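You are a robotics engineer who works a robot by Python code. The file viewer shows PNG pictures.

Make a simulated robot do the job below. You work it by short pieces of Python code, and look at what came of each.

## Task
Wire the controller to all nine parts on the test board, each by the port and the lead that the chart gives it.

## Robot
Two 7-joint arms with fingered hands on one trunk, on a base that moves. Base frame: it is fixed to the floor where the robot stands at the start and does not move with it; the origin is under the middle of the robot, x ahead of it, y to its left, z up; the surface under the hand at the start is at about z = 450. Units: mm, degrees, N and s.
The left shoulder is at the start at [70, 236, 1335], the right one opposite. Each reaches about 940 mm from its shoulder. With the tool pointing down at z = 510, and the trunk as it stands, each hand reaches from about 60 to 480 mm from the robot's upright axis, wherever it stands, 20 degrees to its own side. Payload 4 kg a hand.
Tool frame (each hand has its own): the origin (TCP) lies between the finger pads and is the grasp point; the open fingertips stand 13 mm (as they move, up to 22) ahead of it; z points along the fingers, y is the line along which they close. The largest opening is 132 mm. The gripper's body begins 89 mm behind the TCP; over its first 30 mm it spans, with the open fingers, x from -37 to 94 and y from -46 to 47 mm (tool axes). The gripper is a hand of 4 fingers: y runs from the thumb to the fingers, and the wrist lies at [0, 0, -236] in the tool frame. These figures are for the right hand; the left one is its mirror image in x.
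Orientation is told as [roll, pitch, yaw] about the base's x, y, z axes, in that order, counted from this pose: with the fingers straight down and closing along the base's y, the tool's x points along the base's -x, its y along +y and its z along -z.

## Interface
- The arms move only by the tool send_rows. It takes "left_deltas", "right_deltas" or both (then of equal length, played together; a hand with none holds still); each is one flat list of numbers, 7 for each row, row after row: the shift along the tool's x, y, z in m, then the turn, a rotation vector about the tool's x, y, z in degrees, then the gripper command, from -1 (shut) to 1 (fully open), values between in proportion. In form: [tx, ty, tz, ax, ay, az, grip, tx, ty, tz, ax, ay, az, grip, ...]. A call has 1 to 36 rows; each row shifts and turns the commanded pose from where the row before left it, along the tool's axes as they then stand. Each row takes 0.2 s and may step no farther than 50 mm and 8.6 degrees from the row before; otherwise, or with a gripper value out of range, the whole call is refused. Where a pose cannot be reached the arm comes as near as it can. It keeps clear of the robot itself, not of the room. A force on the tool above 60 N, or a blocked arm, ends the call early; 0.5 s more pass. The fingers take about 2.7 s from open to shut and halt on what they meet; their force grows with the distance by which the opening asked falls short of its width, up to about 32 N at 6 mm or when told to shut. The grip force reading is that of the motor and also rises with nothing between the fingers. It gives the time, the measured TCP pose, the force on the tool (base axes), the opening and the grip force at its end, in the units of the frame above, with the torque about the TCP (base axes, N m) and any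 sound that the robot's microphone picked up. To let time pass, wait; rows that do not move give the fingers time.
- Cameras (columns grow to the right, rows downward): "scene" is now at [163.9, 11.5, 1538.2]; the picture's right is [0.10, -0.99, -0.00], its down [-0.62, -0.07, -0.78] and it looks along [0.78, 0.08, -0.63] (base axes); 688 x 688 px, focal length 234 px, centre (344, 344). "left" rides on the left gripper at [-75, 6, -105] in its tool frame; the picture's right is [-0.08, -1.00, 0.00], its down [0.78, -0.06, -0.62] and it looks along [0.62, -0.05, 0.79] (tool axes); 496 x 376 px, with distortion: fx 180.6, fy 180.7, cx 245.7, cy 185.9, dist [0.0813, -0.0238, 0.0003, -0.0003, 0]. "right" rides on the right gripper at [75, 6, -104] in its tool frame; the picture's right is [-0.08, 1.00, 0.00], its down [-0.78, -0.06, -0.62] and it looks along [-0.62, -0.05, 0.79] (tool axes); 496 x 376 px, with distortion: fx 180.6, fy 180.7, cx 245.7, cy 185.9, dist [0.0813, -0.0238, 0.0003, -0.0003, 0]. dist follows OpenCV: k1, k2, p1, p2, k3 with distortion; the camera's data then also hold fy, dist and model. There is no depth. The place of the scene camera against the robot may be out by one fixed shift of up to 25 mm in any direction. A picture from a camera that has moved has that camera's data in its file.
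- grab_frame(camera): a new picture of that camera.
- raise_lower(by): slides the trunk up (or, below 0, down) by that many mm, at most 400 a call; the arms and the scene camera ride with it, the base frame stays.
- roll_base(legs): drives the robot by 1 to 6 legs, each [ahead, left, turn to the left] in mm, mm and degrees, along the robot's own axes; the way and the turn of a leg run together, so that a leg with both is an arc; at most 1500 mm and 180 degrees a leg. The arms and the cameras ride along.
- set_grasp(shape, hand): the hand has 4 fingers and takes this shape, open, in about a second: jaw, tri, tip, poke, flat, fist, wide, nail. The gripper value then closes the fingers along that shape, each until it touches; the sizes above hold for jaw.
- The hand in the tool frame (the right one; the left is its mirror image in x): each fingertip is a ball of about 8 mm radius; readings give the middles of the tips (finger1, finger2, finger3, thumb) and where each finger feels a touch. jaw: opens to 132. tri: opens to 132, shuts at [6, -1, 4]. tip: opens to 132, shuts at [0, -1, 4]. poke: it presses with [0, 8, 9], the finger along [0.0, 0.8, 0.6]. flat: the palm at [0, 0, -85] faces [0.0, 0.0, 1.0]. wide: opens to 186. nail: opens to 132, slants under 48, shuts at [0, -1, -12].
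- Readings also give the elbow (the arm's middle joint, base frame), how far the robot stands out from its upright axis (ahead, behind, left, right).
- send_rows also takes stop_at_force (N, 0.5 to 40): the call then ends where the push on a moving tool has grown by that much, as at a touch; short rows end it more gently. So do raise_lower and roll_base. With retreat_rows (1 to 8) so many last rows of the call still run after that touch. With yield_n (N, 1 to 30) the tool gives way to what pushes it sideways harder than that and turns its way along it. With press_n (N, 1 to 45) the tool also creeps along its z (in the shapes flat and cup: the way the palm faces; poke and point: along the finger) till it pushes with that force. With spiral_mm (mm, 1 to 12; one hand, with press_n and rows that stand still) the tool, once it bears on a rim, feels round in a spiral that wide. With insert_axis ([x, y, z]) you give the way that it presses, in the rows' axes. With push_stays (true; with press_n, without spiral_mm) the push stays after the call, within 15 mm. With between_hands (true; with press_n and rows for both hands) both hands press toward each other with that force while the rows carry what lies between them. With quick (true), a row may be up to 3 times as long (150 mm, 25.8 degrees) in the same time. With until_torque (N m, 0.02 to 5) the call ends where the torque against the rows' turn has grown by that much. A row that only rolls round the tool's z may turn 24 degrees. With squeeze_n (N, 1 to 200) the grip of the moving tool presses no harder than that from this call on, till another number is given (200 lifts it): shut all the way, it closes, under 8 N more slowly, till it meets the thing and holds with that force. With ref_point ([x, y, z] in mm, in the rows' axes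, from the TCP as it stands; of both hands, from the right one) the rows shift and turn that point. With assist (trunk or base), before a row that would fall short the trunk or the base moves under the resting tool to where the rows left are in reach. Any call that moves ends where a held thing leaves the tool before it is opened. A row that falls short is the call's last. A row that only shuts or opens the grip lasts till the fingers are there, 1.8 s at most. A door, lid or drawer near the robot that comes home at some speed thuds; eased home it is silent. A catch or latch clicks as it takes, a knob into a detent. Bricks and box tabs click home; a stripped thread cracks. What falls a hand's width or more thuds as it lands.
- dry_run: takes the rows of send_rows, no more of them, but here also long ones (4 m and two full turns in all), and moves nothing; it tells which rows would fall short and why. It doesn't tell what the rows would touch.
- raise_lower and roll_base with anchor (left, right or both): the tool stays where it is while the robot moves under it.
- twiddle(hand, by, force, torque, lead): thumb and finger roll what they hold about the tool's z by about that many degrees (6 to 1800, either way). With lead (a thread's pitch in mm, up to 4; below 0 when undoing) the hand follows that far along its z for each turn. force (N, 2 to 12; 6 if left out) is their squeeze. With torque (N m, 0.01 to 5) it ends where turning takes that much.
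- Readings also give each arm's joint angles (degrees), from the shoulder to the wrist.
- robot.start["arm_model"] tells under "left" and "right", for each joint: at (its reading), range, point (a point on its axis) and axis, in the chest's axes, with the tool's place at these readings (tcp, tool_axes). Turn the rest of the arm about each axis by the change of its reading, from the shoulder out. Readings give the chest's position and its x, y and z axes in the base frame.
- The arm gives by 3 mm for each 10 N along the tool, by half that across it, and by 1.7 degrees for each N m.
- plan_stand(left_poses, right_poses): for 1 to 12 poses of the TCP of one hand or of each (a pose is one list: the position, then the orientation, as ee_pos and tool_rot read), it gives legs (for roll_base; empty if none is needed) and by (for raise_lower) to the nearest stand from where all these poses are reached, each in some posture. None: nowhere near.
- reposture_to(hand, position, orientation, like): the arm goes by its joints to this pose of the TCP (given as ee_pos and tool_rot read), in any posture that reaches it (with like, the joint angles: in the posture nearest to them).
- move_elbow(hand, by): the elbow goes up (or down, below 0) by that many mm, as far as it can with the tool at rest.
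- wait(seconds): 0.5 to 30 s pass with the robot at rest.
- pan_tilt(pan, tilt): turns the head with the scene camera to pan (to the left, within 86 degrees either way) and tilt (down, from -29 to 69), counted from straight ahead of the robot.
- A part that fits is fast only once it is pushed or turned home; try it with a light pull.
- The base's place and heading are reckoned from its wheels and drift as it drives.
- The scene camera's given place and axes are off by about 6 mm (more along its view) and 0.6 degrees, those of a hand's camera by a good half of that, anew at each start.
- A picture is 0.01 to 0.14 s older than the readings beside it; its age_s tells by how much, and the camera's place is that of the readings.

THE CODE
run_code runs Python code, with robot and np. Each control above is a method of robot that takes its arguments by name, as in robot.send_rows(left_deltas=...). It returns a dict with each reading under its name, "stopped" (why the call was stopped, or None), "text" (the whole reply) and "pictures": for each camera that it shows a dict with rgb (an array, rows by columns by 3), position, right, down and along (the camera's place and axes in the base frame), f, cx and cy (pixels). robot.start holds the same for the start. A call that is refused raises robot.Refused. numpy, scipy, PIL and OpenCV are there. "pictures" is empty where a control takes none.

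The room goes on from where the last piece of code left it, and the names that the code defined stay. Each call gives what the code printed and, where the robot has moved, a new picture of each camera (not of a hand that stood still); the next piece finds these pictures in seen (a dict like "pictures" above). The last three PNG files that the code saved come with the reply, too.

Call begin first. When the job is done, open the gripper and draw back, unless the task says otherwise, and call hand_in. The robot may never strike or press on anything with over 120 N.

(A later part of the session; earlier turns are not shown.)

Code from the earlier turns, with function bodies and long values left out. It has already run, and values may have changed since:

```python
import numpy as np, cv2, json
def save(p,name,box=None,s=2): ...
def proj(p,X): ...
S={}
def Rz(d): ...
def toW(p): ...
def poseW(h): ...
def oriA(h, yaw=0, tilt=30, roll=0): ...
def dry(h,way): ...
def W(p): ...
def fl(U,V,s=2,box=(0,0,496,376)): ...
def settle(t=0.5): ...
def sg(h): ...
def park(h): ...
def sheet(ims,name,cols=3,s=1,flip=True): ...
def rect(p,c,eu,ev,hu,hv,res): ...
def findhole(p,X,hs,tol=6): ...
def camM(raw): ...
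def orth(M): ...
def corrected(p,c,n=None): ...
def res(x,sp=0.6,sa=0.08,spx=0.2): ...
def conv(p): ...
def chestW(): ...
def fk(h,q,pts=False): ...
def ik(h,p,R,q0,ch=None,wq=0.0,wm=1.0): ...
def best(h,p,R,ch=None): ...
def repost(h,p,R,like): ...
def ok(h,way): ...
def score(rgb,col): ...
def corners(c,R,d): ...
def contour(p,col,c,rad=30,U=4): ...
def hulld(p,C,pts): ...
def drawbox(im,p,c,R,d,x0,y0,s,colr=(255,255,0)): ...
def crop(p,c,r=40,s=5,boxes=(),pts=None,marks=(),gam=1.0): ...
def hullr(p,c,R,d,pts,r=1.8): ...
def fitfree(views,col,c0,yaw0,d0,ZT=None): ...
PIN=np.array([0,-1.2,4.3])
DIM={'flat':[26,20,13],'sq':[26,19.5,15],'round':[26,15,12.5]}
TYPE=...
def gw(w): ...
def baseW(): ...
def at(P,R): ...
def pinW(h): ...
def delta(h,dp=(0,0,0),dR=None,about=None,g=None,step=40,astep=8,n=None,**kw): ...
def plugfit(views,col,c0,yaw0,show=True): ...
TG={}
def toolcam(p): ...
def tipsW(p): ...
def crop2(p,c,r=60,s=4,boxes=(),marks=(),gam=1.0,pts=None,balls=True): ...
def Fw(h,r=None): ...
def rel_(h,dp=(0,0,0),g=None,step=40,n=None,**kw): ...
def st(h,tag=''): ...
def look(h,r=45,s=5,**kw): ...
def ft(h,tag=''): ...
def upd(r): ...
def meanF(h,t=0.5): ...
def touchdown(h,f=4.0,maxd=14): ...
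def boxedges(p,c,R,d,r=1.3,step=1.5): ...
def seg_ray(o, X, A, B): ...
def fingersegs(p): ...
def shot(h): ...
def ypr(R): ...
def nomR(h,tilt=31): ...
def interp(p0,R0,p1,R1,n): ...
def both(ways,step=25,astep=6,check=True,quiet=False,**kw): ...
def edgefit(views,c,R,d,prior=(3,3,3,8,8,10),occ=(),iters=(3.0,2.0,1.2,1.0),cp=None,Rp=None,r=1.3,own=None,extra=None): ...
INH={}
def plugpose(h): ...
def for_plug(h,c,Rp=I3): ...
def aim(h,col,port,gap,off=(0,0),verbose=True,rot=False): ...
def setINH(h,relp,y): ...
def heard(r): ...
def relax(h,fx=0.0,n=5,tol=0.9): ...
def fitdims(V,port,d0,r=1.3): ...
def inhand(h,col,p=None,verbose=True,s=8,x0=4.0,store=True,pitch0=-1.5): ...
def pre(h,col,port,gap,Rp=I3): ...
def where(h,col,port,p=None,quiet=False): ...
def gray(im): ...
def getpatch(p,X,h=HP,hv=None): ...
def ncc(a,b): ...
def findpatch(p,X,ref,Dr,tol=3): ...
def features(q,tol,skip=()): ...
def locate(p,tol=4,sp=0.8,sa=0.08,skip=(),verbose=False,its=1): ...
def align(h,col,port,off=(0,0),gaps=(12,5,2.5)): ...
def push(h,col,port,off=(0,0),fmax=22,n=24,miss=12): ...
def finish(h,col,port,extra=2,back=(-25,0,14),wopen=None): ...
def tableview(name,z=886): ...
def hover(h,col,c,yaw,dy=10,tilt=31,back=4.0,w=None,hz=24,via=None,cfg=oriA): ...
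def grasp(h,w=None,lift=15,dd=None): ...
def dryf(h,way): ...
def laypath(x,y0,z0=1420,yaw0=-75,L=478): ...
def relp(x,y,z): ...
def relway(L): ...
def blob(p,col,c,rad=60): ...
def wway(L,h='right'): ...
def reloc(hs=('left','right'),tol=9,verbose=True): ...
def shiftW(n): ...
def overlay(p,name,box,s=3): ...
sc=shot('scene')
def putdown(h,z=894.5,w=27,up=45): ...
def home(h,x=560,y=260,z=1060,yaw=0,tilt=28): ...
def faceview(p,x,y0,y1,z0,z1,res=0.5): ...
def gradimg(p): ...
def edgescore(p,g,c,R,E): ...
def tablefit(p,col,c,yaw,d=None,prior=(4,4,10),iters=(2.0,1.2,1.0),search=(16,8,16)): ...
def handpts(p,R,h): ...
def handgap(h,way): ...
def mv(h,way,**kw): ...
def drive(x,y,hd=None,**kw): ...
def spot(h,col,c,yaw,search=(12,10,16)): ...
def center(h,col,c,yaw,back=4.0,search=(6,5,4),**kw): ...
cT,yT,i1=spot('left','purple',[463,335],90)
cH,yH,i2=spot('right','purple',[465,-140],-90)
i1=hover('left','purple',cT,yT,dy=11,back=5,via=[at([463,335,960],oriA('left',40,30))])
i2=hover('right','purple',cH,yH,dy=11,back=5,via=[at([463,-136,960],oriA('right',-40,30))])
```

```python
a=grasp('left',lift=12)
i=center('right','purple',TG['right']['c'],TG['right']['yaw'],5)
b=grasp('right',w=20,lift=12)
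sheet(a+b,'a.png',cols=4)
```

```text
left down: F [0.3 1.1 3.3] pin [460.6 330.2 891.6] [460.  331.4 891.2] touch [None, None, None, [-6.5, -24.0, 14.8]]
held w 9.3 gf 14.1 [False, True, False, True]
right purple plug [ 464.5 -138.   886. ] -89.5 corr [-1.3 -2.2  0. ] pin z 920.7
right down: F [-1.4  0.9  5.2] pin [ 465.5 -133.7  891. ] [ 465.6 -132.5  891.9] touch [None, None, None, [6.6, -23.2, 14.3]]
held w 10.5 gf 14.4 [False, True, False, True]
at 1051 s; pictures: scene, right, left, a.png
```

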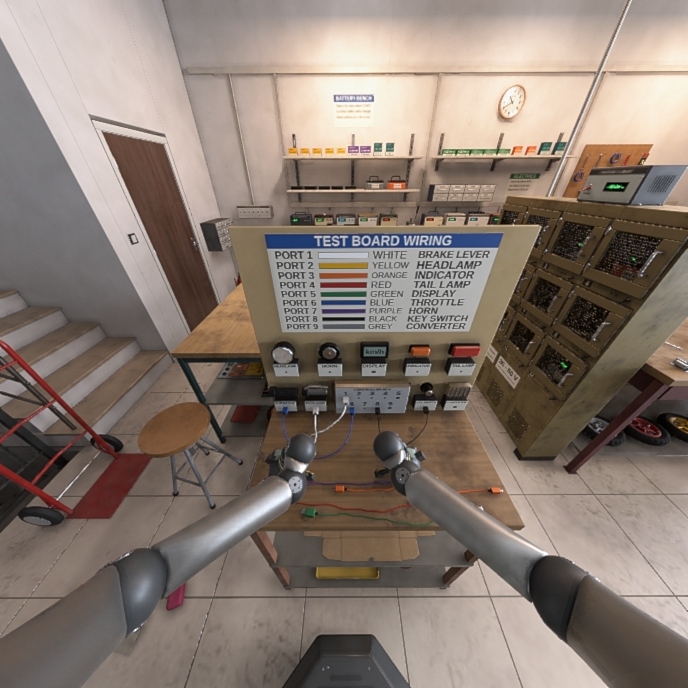

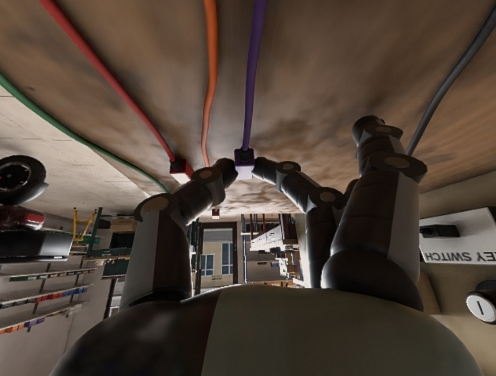

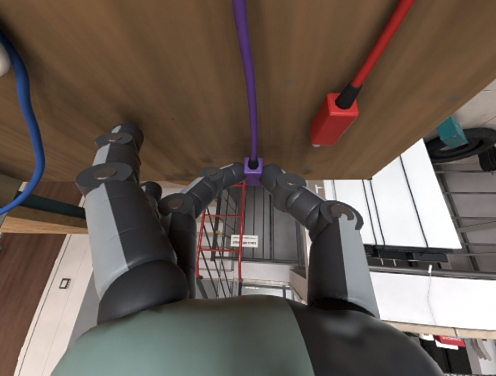

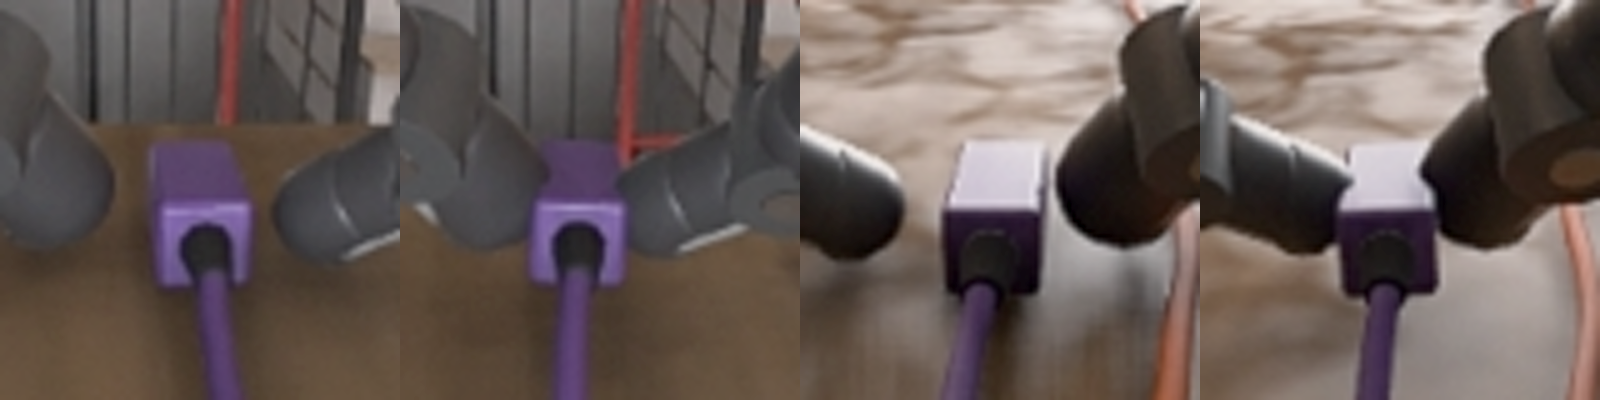

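```python
RL=poseW('left')[1];RR=poseW('right')[1]
both({'left':[at([462,322,960],RL),at([475,300,1040],oriA('left',55,31)),at([520,245,1080],oriA('left',0,31))],
      'right':[at([465,-126,960],RR),at([475,-105,1040],oriA('right',-55,31)),at([520,-60,1080],oriA('right',0,31))]})
settle()
o1,i1=inhand('left','purple',x0=4.5);o2,i2=inhand('right','purple',x0=4.5);sheet([i1,i2],'a.png')
```

```text
left pin [ 519.   244.8 1082.3] F [-0.2  0.3 -0.4] w 9.3 14.2 q [ 14.  14. -31. 115.  32. -94. -88.]
right pin [ 520.   -58.4 1079.9] F [-0.6 -0.2 -0.1] w 10.4 14.1 q [  9.   8. -18. 116.   1. -93. -71.]
left in hand [ 2.6  2.2 -3.3  3.5  0.8  1.5]
right in hand [ 3.4  1.  -4.8 -5.7 -2.  -2. ]
at 1055 s; pictures: scene, right, left, a.png
```

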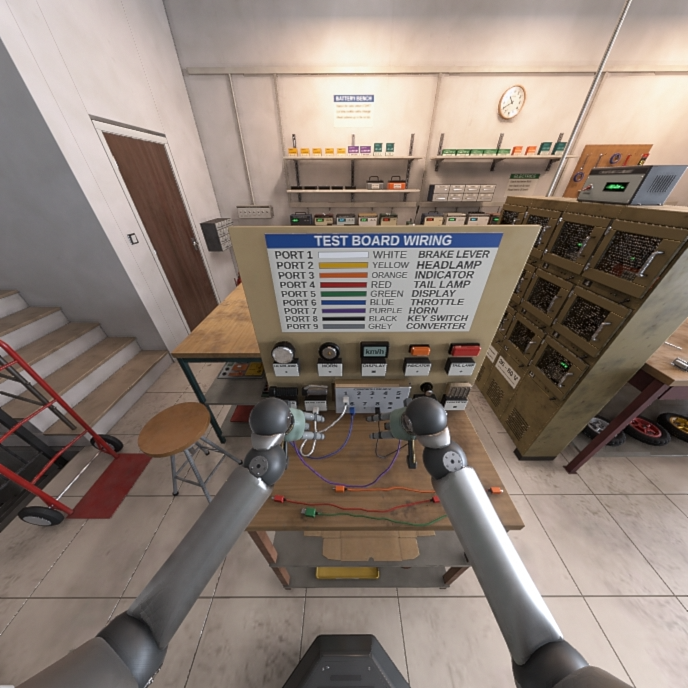

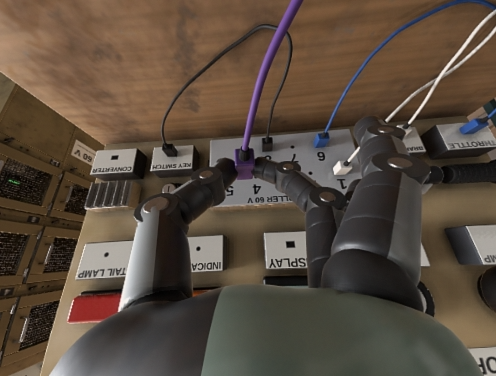

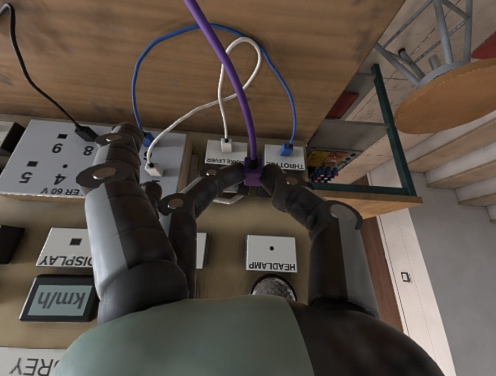

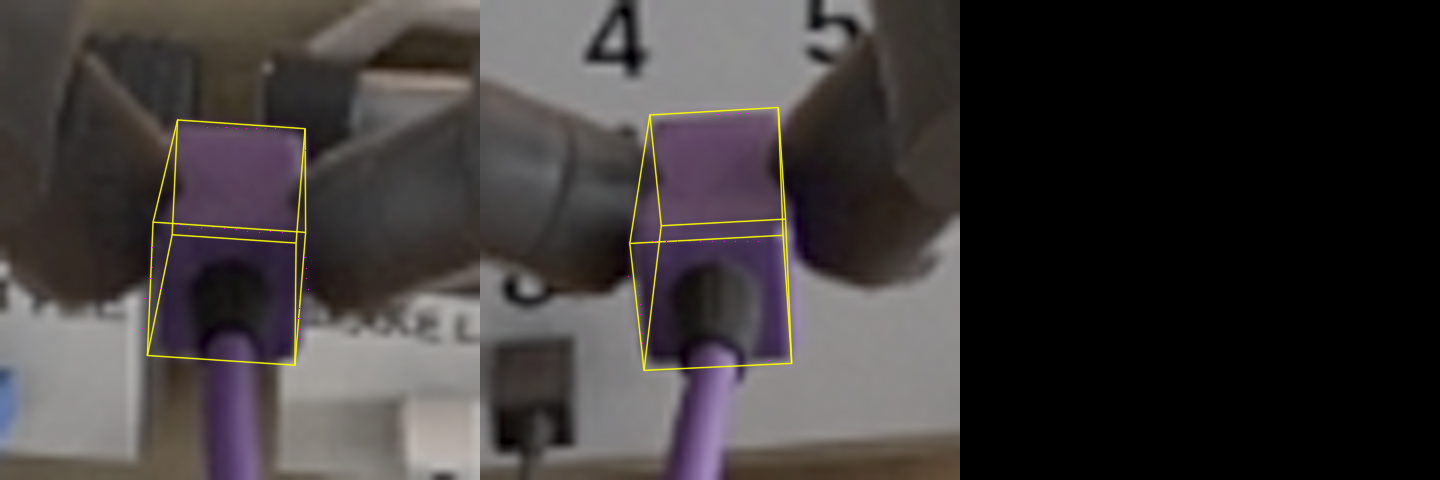

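```python
drive(-22,-115,0);settle();reloc()
print(pinW('left'),pinW('right'))
p,R=pre('left','purple','p7',70,Rz(-1))
both({'left':[(p+[-10,0,60],R),(p,R)],'right':[at([560,-262,1050],oriA('right',0,31)),at([575,-262,1020],oriA('right',0,31))]},step=15)
settle()
o1,i1=inhand('left','purple',x0=4.0);o2,i2=inhand('right','purple',x0=4.5);sheet([i1,i2],'a.png')
```

```text
base (array([ -13.45, -122.23]), np.float64(0.20131457874438752)) 
reloc 44 [ 2.26 -0.97  0.09] maxres 2.4 base (array([ -15.91, -119.95]), np.float64(0.1077829038000857))
[ 557.92   31.19 1080.71] [ 556.89 -273.66 1080.11]
left pin [603.2  21.  956.6] F [ 0.2 -0.5 -0.3] w 9.3 14.3 q [   7.   -6.  -10.   94.   17.  -69. -103.]
right pin [ 575.  -261.8 1020.1] F [ 0.1  0.2 -0.2] w 10.4 14.7 q [  9.   9. -21. 107.   1. -83. -69.]
left in hand [ 4.2  2.5 -3.9  7.   1.1  2.7]
right in hand [-3.5  1.3 -1.4 -3.  -0.9 -2.1]
at 1062 s; pictures: scene, right, left, a.png
```

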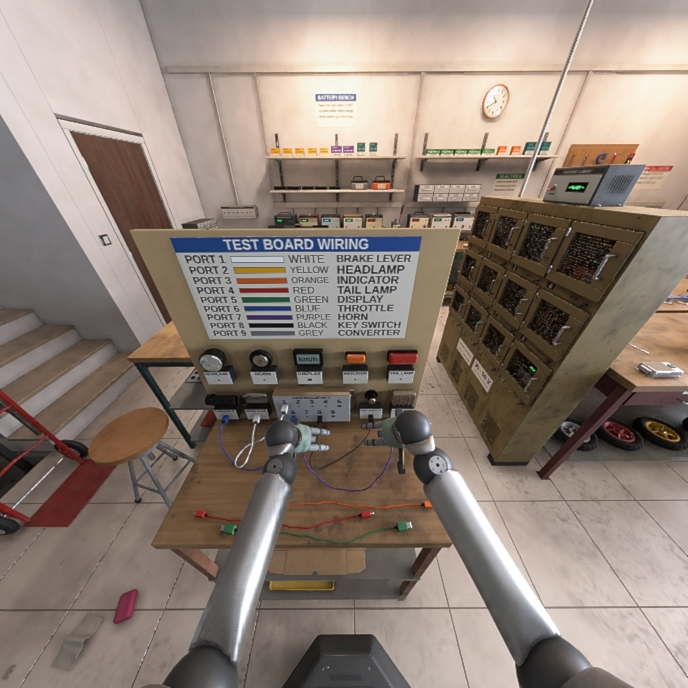

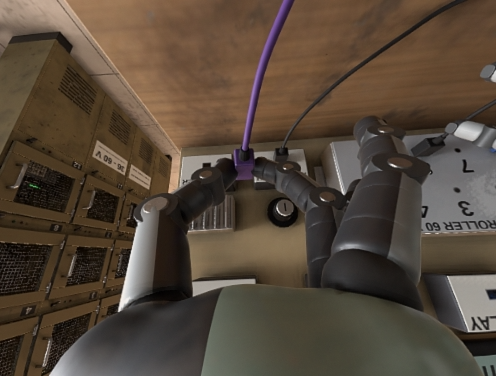

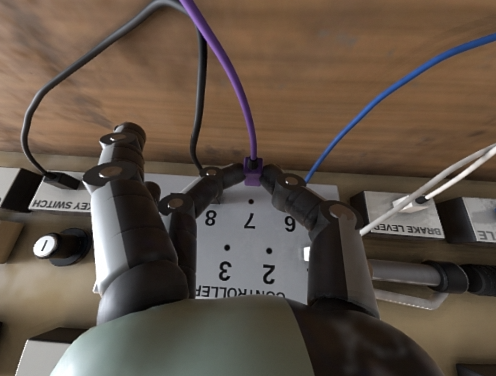

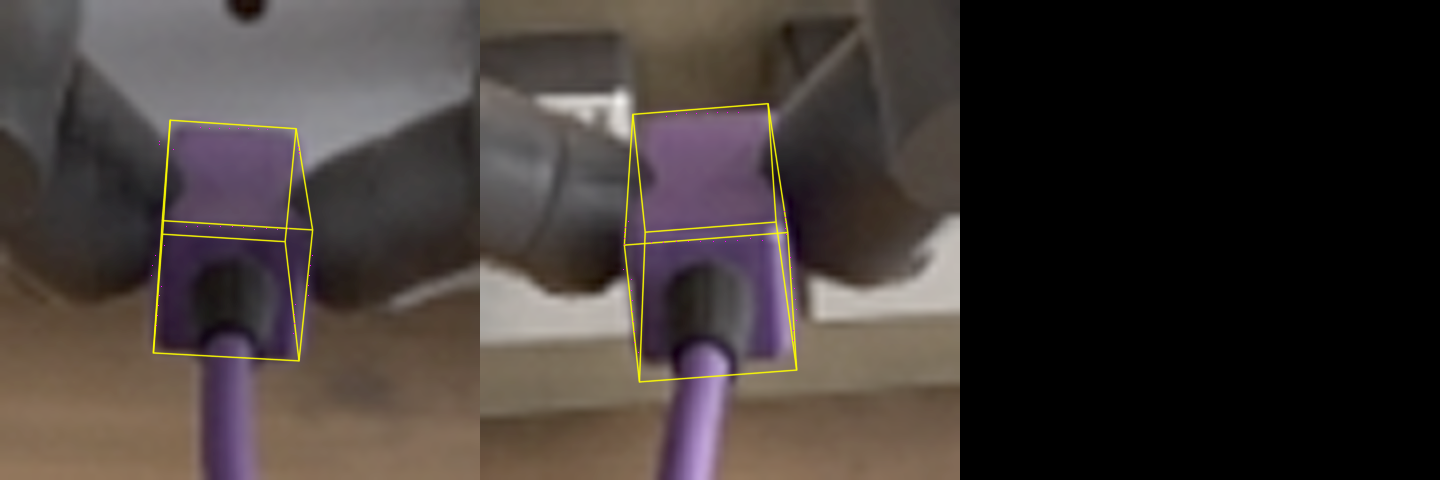

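```python
def avg(h,n=4):
    ps=[shot(h) for i in range(n)];p=dict(ps[0]);p['rgb']=np.clip(np.mean([q['rgb'].astype(float) for q in ps],0)+.5,0,255).astype(np.uint8);return p
pl=avg('left');pr=avg('right')
ims=[]
for h,p in (('left',pl),('right',pr)):
    o,Rt=toolcam(p);c=o+Rt@PIN
    q=dict(p);f=p['rgb'].astype(float);m=(f[...,0]+f[...,2])/2-f[...,1];m=m/(f.mean(2)+10)
    q['rgb']=np.dstack([np.clip(m*500,0,255)]*3).astype(np.uint8)
    ims+=[crop2(p,c,r=24,s=10,balls=False,gam=0.55),crop2(q,c,r=24,s=10,balls=False,gam=1)]
sheet(ims,'a.png',cols=2)
```

```text
at 1062 s; pictures: a.png
```

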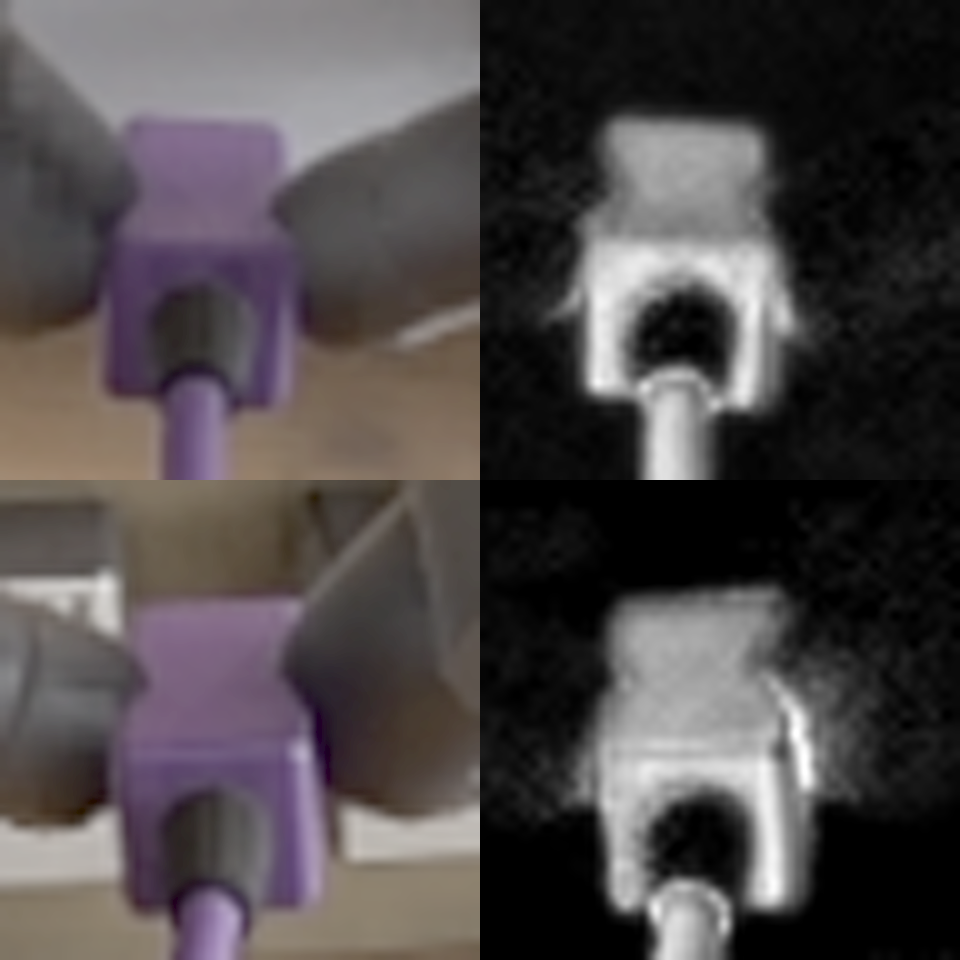

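```python
def chroma(p,col):
    q=dict(p);f=p['rgb'].astype(float);R_,G_,B_=f[...,0],f[...,1],f[...,2];L=f.mean(2)
    m={'purple':((R_+B_)/2-G_)/(L+10)*420,'red':(R_-1.6*G_)/(L+10)*160,'orange':(R_-B_*2)/(L+10)*140,'green':(G_-R_)/(L+10)*400,'yellow':((R_+G_)/2-B_*1.6)/(L+10)*220}[col]
    m=np.clip(m,0,255)/255;m=(m*15+3)**2-8
    q['rgb']=np.clip(np.dstack([m,m,L*0.25]),0,255).astype(np.uint8);return q
ims=[]
for h,p in (('left',pl),('right',pr)):
    for x0 in (3,5):
        o,im=inhand(h,'purple',p=chroma(p,'purple'),x0=x0,store=False,pitch0=-0.5);ims.append(im)
sheet(ims,'a.png',cols=2)
```

```text
left in hand [ 8.   2.8 -6.7  4.6 -6.3  0.6]
left in hand [ 7.3  2.7 -5.3  4.3  0.9 -0.6]
right in hand [ 5.4  1.  -5.1 -4.4 -5.4 -0.8]
right in hand [ 4.6  0.8 -4.6 -4.3 -4.6 -1.5]
at 1062 s; pictures: a.png
```

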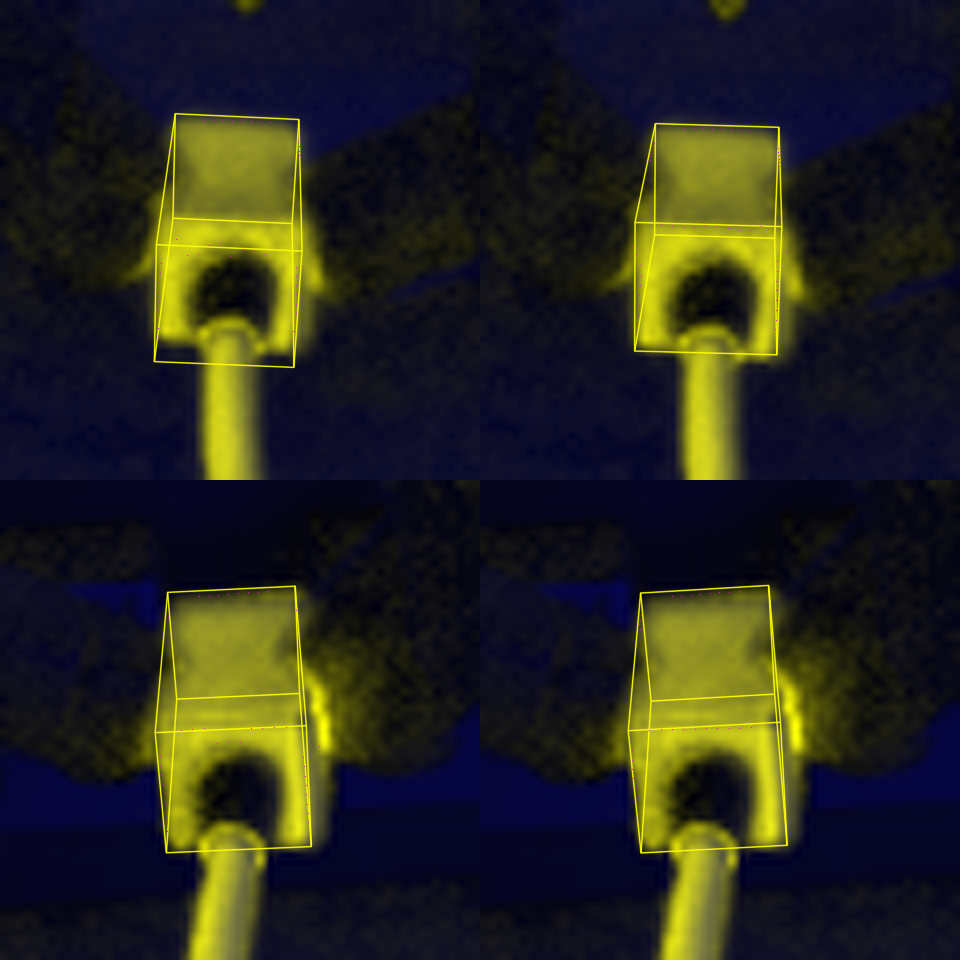

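```python
def showINH(h,col,p,relp,y,r=24,s=10):
    setINH(h,relp,y);o,Rt=toolcam(p);c=o+Rt@INH[h][0];R=Rt@INH[h][1]
    return crop2(p,o+Rt@PIN,r=r,s=s,boxes=[(c,R,DIM[TYPE[col]])],balls=False,gam=0.55)
for h,p in (('left',pl),('right',pr)):
    for x0 in (3,4.5): inhand(h,'purple',p=p,x0=x0,store=False,pitch0=-0.5)
ims=[showINH('left','purple',pl,[3.5,2.1,-3.7],[5,0,2]),showINH('left','purple',pl,[3.5,2.0,-3.8],[4,-0.5,1]),
     showINH('right','purple',pr,[3.4,1.0,-4.6],[-5.7,-1,-2]),showINH('right','purple',pr,[3.8,0.8,-4.6],[-5,-1,-1])]
sheet(ims,'a.png',cols=2)
```

```text
left in hand [ 3.3  2.6 -3.6  7.6  1.2  2.5]
left in hand [ 4.3  2.6 -4.   7.2  1.2  2.4]
right in hand [ 3.1  1.3 -4.4 -4.  -2.6  1.1]
right in hand [ 3.5  1.3 -4.6 -3.6 -2.7  1.8]
at 1062 s; pictures: a.png
```

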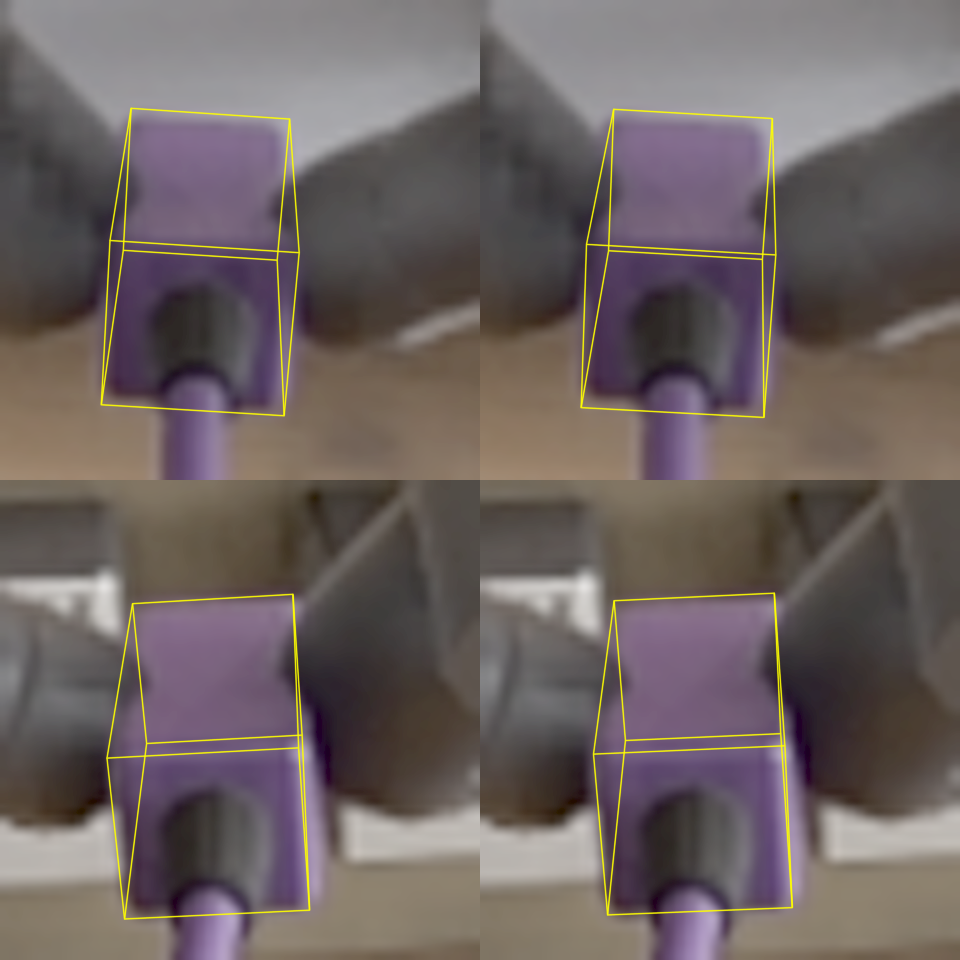

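```python
setINH('left',[3.8,2.15,-3.8],[6.3,1.2,1.8]);setINH('right',[3.5,0.6,-4.6],[-4.2,-1.5,-1])
mv('left',pre('left','purple','p7',25,Rz(-1)),step=10);settle();print(Fw('left').round(1),S['left_touch'])
im=align('left','purple','p7');sheet([im],'a.png');print(Fw('left').round(1),S['left_touch'])
```

```text
[0.5 0.2 0.7] [None, [0.4, 5.4, 5.4], None, [0.6, -9.5, 3.8]]
aligned n 7 [-2.05  0.29  0.09] [-1.2 -0.2  0.2]
[-0.6 -0.8  0.3] [None, [0.1, 5.4, 5.1], None, [-0.3, -9.7, 4.3]]
at 1068 s; pictures: scene, left, a.png
```

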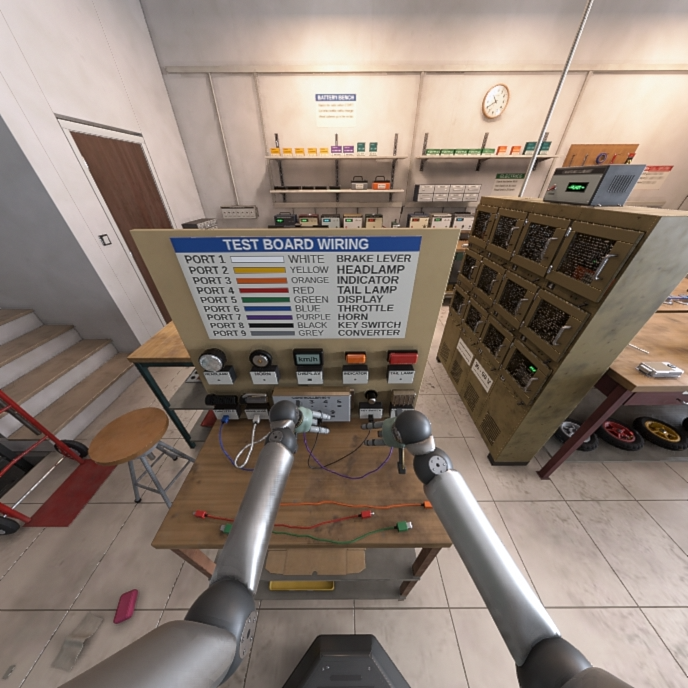

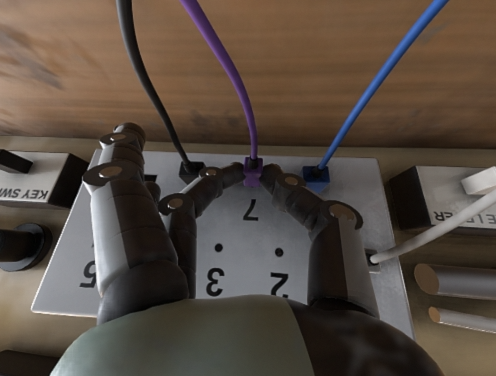

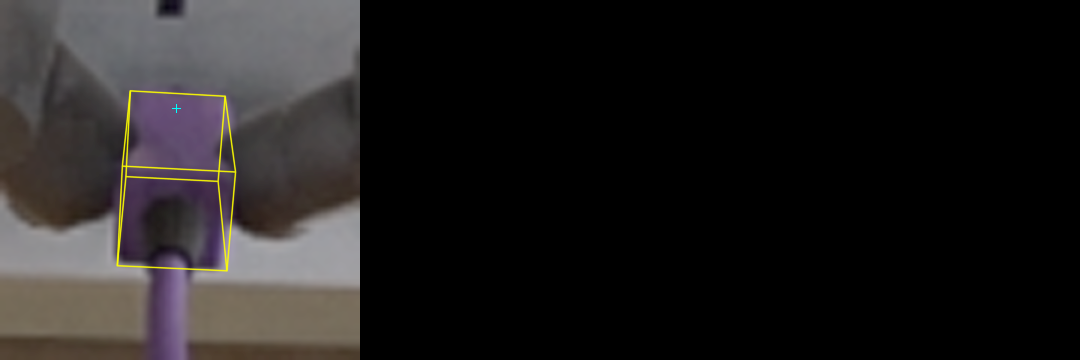

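```python
okk,ims=push('left','purple','p7',miss=9)
out=[ims[0],ims[-1]]
if okk: out.append(finish('left','purple','p7'))
sheet(out,'a.png')
```

```text
5 [-1.5  0.1 -0.5] F [-1.9  0.1  0.7] 14  
  5 [-0.5  0.3 -0.4] F [-1.3  0.5  0.6] 14  
  6 [0.3 0.1 0.8] F [-2.7  0.9 -0.3] 32  
  6 [0.9 0.2 0.2] F [-4.8  1.   1. ] 32  
  5 [1.9 0.2 0.3] F [-5.8  1.1  0.6] 32  
  5 [2.4 0.5 0.2] F [-7.5 -0.   1. ] 32  
  5 [3.1 0.6 0.1] F [-8.8 -0.3  1.3] 32  
  5 [ 3.8  0.6 -0.1] F [-10.7  -0.3   1.7] 32  
  5 [4.2 0.6 0.4] F [-11.6  -0.    1.6] 32  
  4 [8.  0.4 0.6] F [-9.1 -0.9  1.2] 32  ['heard: snap']
  4 [8.5 0.2 0.9] F [-12.3  -0.8   0.1] 32  
depth pushed 8.4 (-16.7 N), free 7.7, pulled 7.3 (2.5 N)
released p7 [0.3 0.  0.1]
at 1091 s; pictures: scene, left, a.png
```

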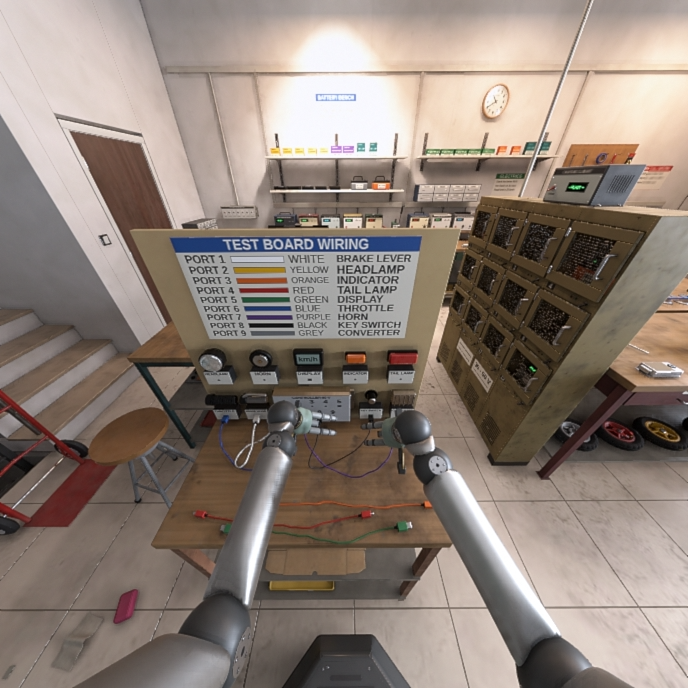

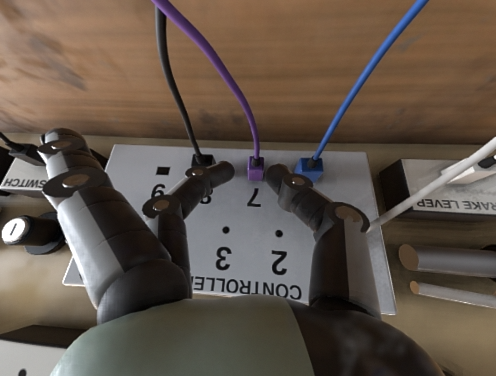

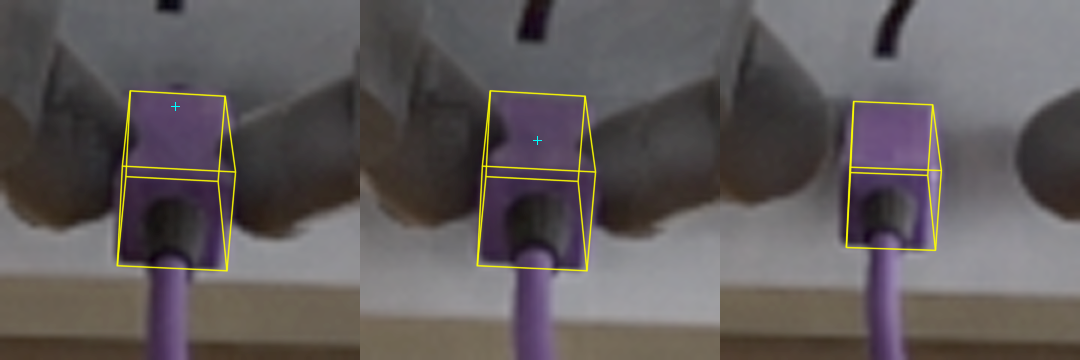

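```python
r=rel_('left',[-45,0,45],step=10);print(Fw('left').round(1))
r=rel_('left',[-45,0,90],step=15);print(Fw('left').round(1))
mv('left',at([520,165,1150],oriA('left',0,28)))
mv('right',at([575,-255,1110],oriA('right',0,31)))
drive(-20,80,0);sA=shot('scene');rA=shot('right');lA=shot('left')
mv('right',at([590,-55,1150],oriA('right',0,31)))
drive(-15,280,0);settle();reloc();sB=shot('scene')
print(pinW('right'),Fw('right').round(1))
```

```text
[0.7 0.  0.3]
[-0.3 -0.   1.3]
base (array([-26.87,  89.49]), np.float64(0.1077829038000857)) 
base (array([-12.7 , 282.12]), np.float64(1.0077829038000914)) 
reloc 33 [0.78 2.23 0.03] maxres 3.5 base (array([-13.33, 280.13]), np.float64(0.9776236014248241))
[ 601.79  137.52 1149.22] [ 0.1 -0.1 -0.4]
at 1104 s; pictures: scene, right, left
```

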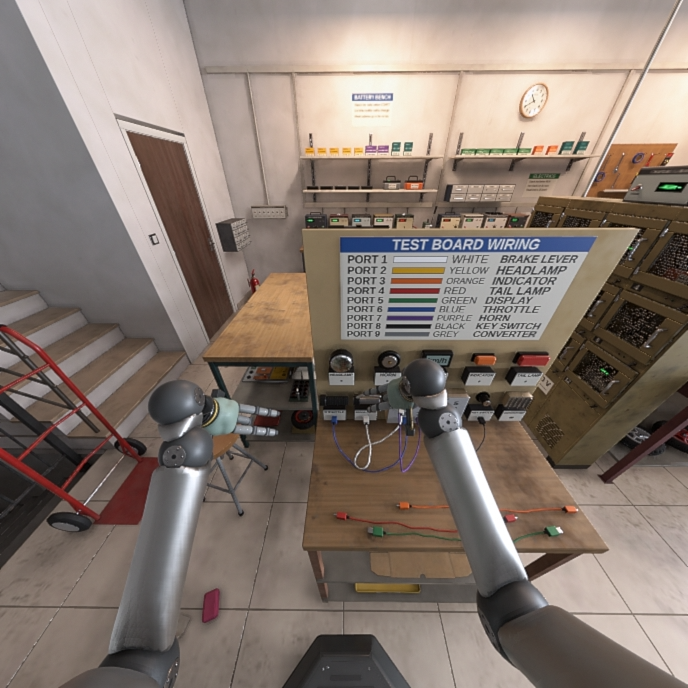

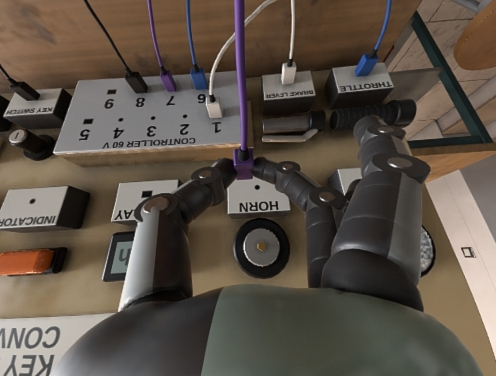

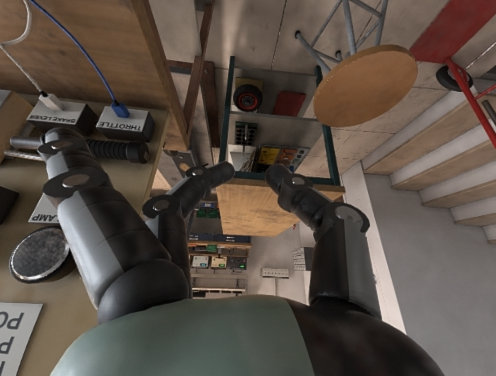

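```python
rB=locate(shot('right'));lB=shot('left')
ims=[]
for X in ([715,150,1200],[715,300,1200]):
  for p in (rA,lA,rB,lB):
    try:
        ims.append(crop(p,np.array(X,float),r=45,s=4,marks=[np.array([x,X[1],X[2]],float) for x in (690,715,740)]))
    except Exception as e: print(e)
sheet(ims,'a.png',cols=4,flip=False)
for X in ([715,150,1200],[715,300,1200]):
  print([proj(p,np.array(X,float))[0].round() for p in (rA,lA,rB,lB)])
```

```text
[array([420., 279.]), array([ 85., 255.]), array([261., 246.]), array([-66., 247.])]
[array([550., 271.]), array([189., 257.]), array([392., 241.]), array([ 45., 254.])]
at 1104 s; pictures: a.png
```

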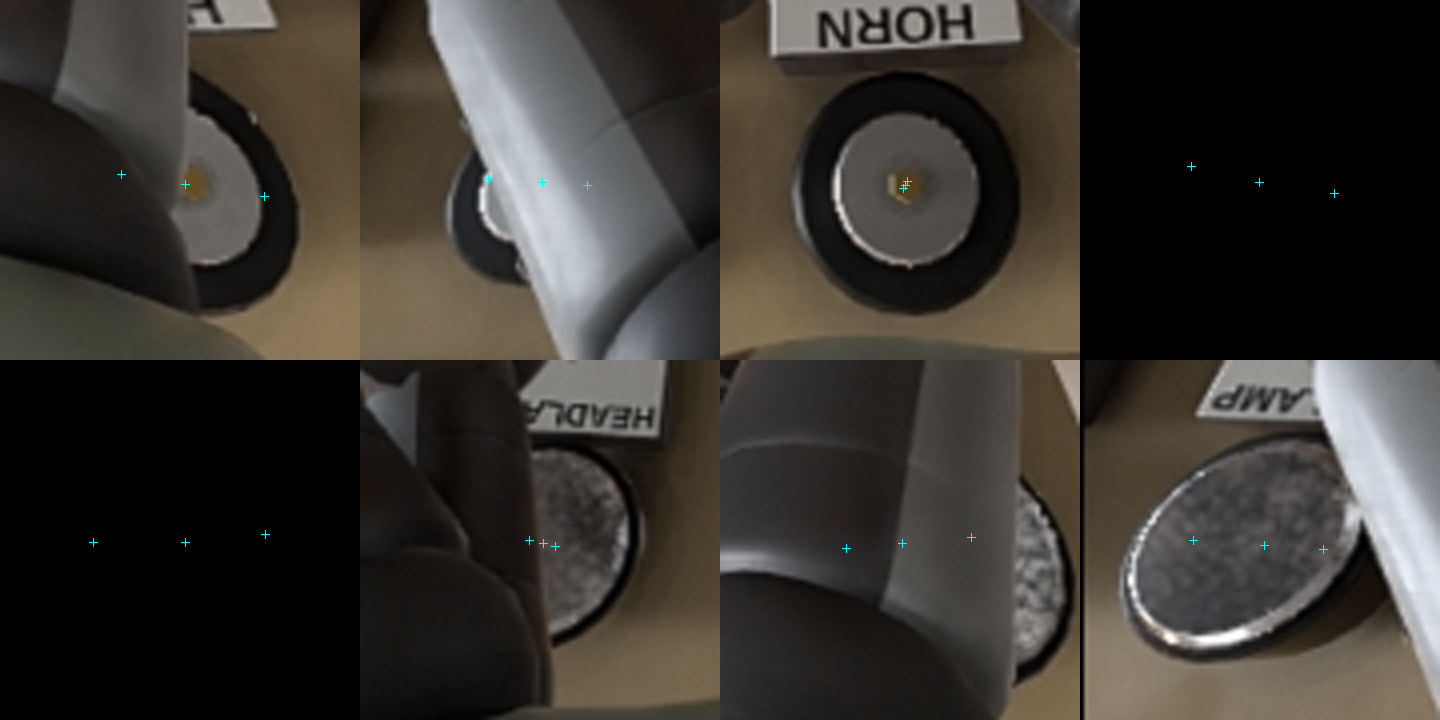

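```python
mv('right',pre('right','purple','horn',45,Rz(1)),step=15);settle()
pr=avg('right')
o,i0=inhand('right','purple',p=pr,x0=3.5,store=False,pitch0=-1)
i1=showINH('right','purple',pr,[3.5,0.7,-4.6],[-4.2,-1.5,-1])
mv('right',pre('right','purple','horn',22,Rz(1)),step=15);settle()
im=align('right','purple','horn');sheet([i0,i1,im],'a.png');print(Fw('right').round(1),S['right_touch'])
```

```text
right in hand [-1.1  0.3 -2.2 -4.3  0.4 -1.1]
aligned n 9 [-1.28 -1.08 -0.2 ] [ 1.3  0.1 -0.1]
[-0.6  0.6 -0.4] [None, [-0.3, 5.6, 4.9], None, [-0.1, -8.0, 3.7]]
at 1115 s; pictures: scene, right, a.png
```

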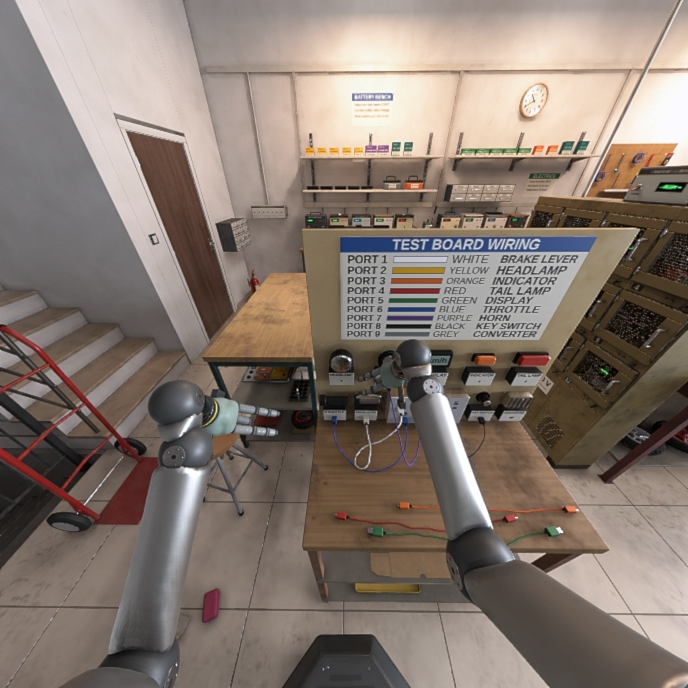

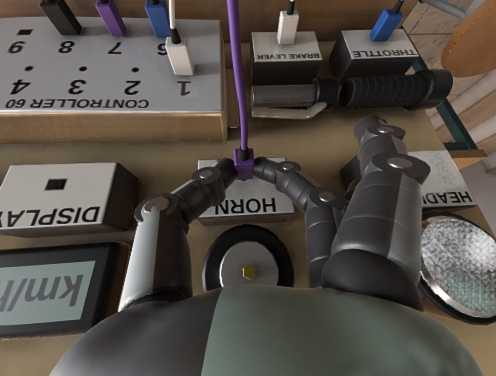

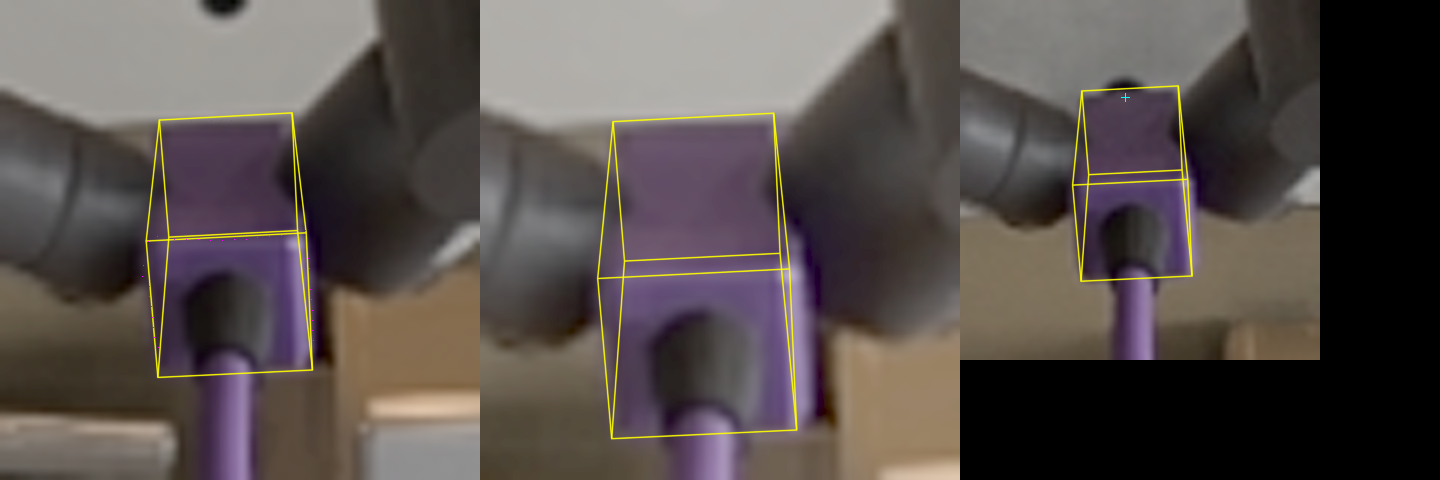

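```python
setINH('right',[3.2,0.4,-4.4],[-4.2,-0.8,-1])
for i in range(4):
    e,R,im,p=where('right','purple','horn',quiet=True);print(e.round(2))
    if max(abs(e[1]),abs(e[2]))<0.5: break
    rel_('right',[-0.3,-e[1]*0.5,-e[2]*0.5]);settle()
okk,ims=push('right','purple','horn',miss=9)
out=[ims[0],ims[-1]]
if okk: out.append(finish('right','purple','horn'))
sheet(out,'a.png')
```

```text
[-1.19  0.04  0.8 ]
[-1.96  0.49 -0.21]
  9 [-0.2 -0.7  0.4] F [-0.1 -0.1 -0.3] 14  
  8 [ 1.  -0.3 -0.4] F [-0.  -0.1 -0.2] 14  
  8 [ 1.8 -0.6 -0.1] F [-1.5 -0.   0.1] 15  
  6 [ 3.5 -0.5 -0.8] F [-2.5 -0.6 -0.2] 32  
  7 [ 4.2 -0.8 -0.6] F [-3.7  0.7  0.1] 32  
  6 [ 4.5 -0.6 -0.6] F [-5.4 -0.2  0.5] 32  
  7 [ 5.5 -0.9 -1.2] F [-6.   0.2  1.4] 32  
  6 [ 6.1 -1.  -0.7] F [-8.5  1.1  1.2] 31  
  5 [ 7.2 -0.7 -0.1] F [-11.3  -0.1   1.1] 32  
  6 [10.8 -0.5 -0.6] F [-8.4 -0.8  1.1] 32  ['heard: snap']
  6 [10.8 -0.5 -0.9] F [-8.3 -0.9  1. ] 32  
depth pushed 11.5 (-13.6 N), free 10.2, pulled 10.1 (3.4 N)
released horn [-0.2  1.2 -0.8]
at 1144 s; pictures: scene, right, a.png
```

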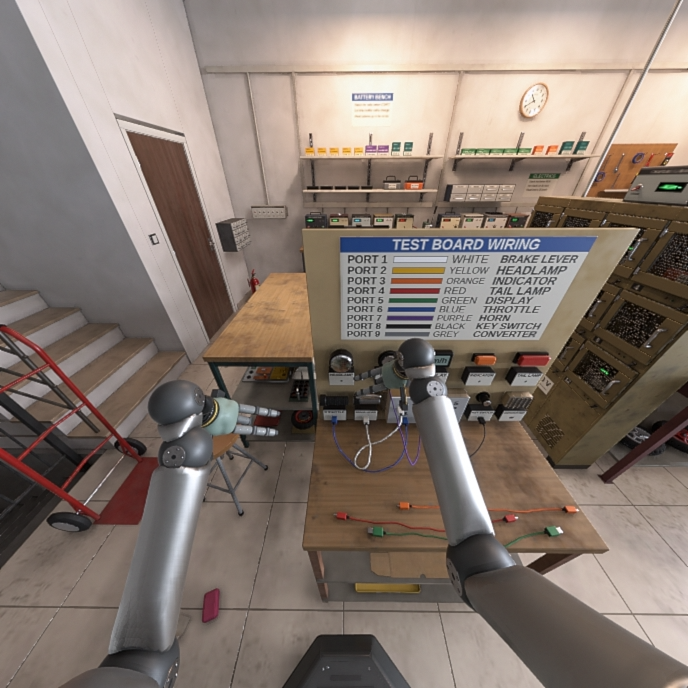

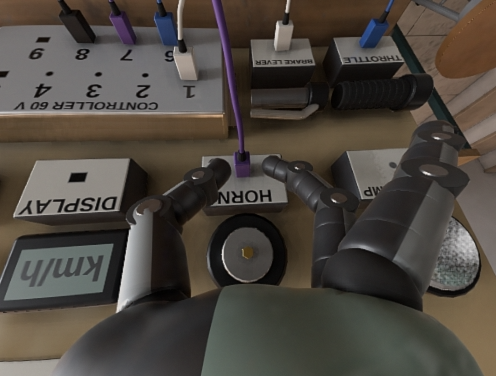

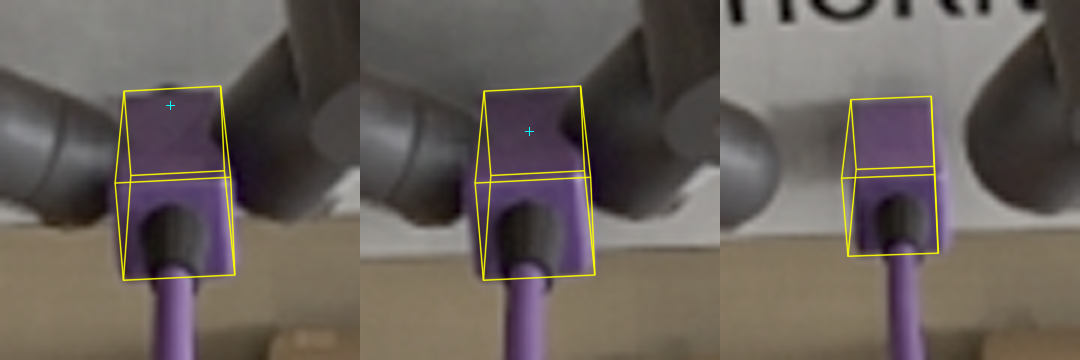

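```python
r=rel_('right',[-50,0,40],step=10);print(Fw('right').round(1))
mv('right',[at([560,150,1215],oriA('right',0,31)),at([540,-20,1200],oriA('right',0,28)),at([500,-80,1130],oriA('right',15,28))]);settle()
tableview('b.png')
sc=shot('scene');save(crop(sc,np.array([650,60,1000.]),r=110,s=4),'a.png',s=1)
```

```text
[ 0.4 -0.3 -1. ]
Traceback (most recent call last):
  File "code129", line 2, in <module>
    mv('right',[at([560,150,1215],oriA('right',0,31)),at([540,-20,1200],oriA('right',0,28)),at([500,-80,1130],oriA('right',15,28))]);settle()
    ~~^^^^^^^^^^^^^^^^^^^^^^^^^^^^^^^^^^^^^^^^^^^^^^^^^^^^^^^^^^^^^^^^^^^^^^^^^^^^^^^^^^^^^^^^^^^^^^^^^^^^^^^^^^^^^^^^^^^^^^^^^^^^^^
  File "code97", line 19, in mv
    if not t.startswith('every row is in reach'): raise RuntimeError(h+' not in reach: '+t)
                                                  ^^^^^^^^^^^^^^^^^^^^^^^^^^^^^^^^^^^^^^^^^
RuntimeError: right not in reach: right hand would fall short: row 6, 7 (row 6: joint 6 at its end (1 is at the shoulder); short by 23.0 mm and 0.0 degrees; another posture of the arm reaches the last pose; with assist the robot looks for a place from which the rows are in reach)
at 1147 s; pictures: scene, right
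```

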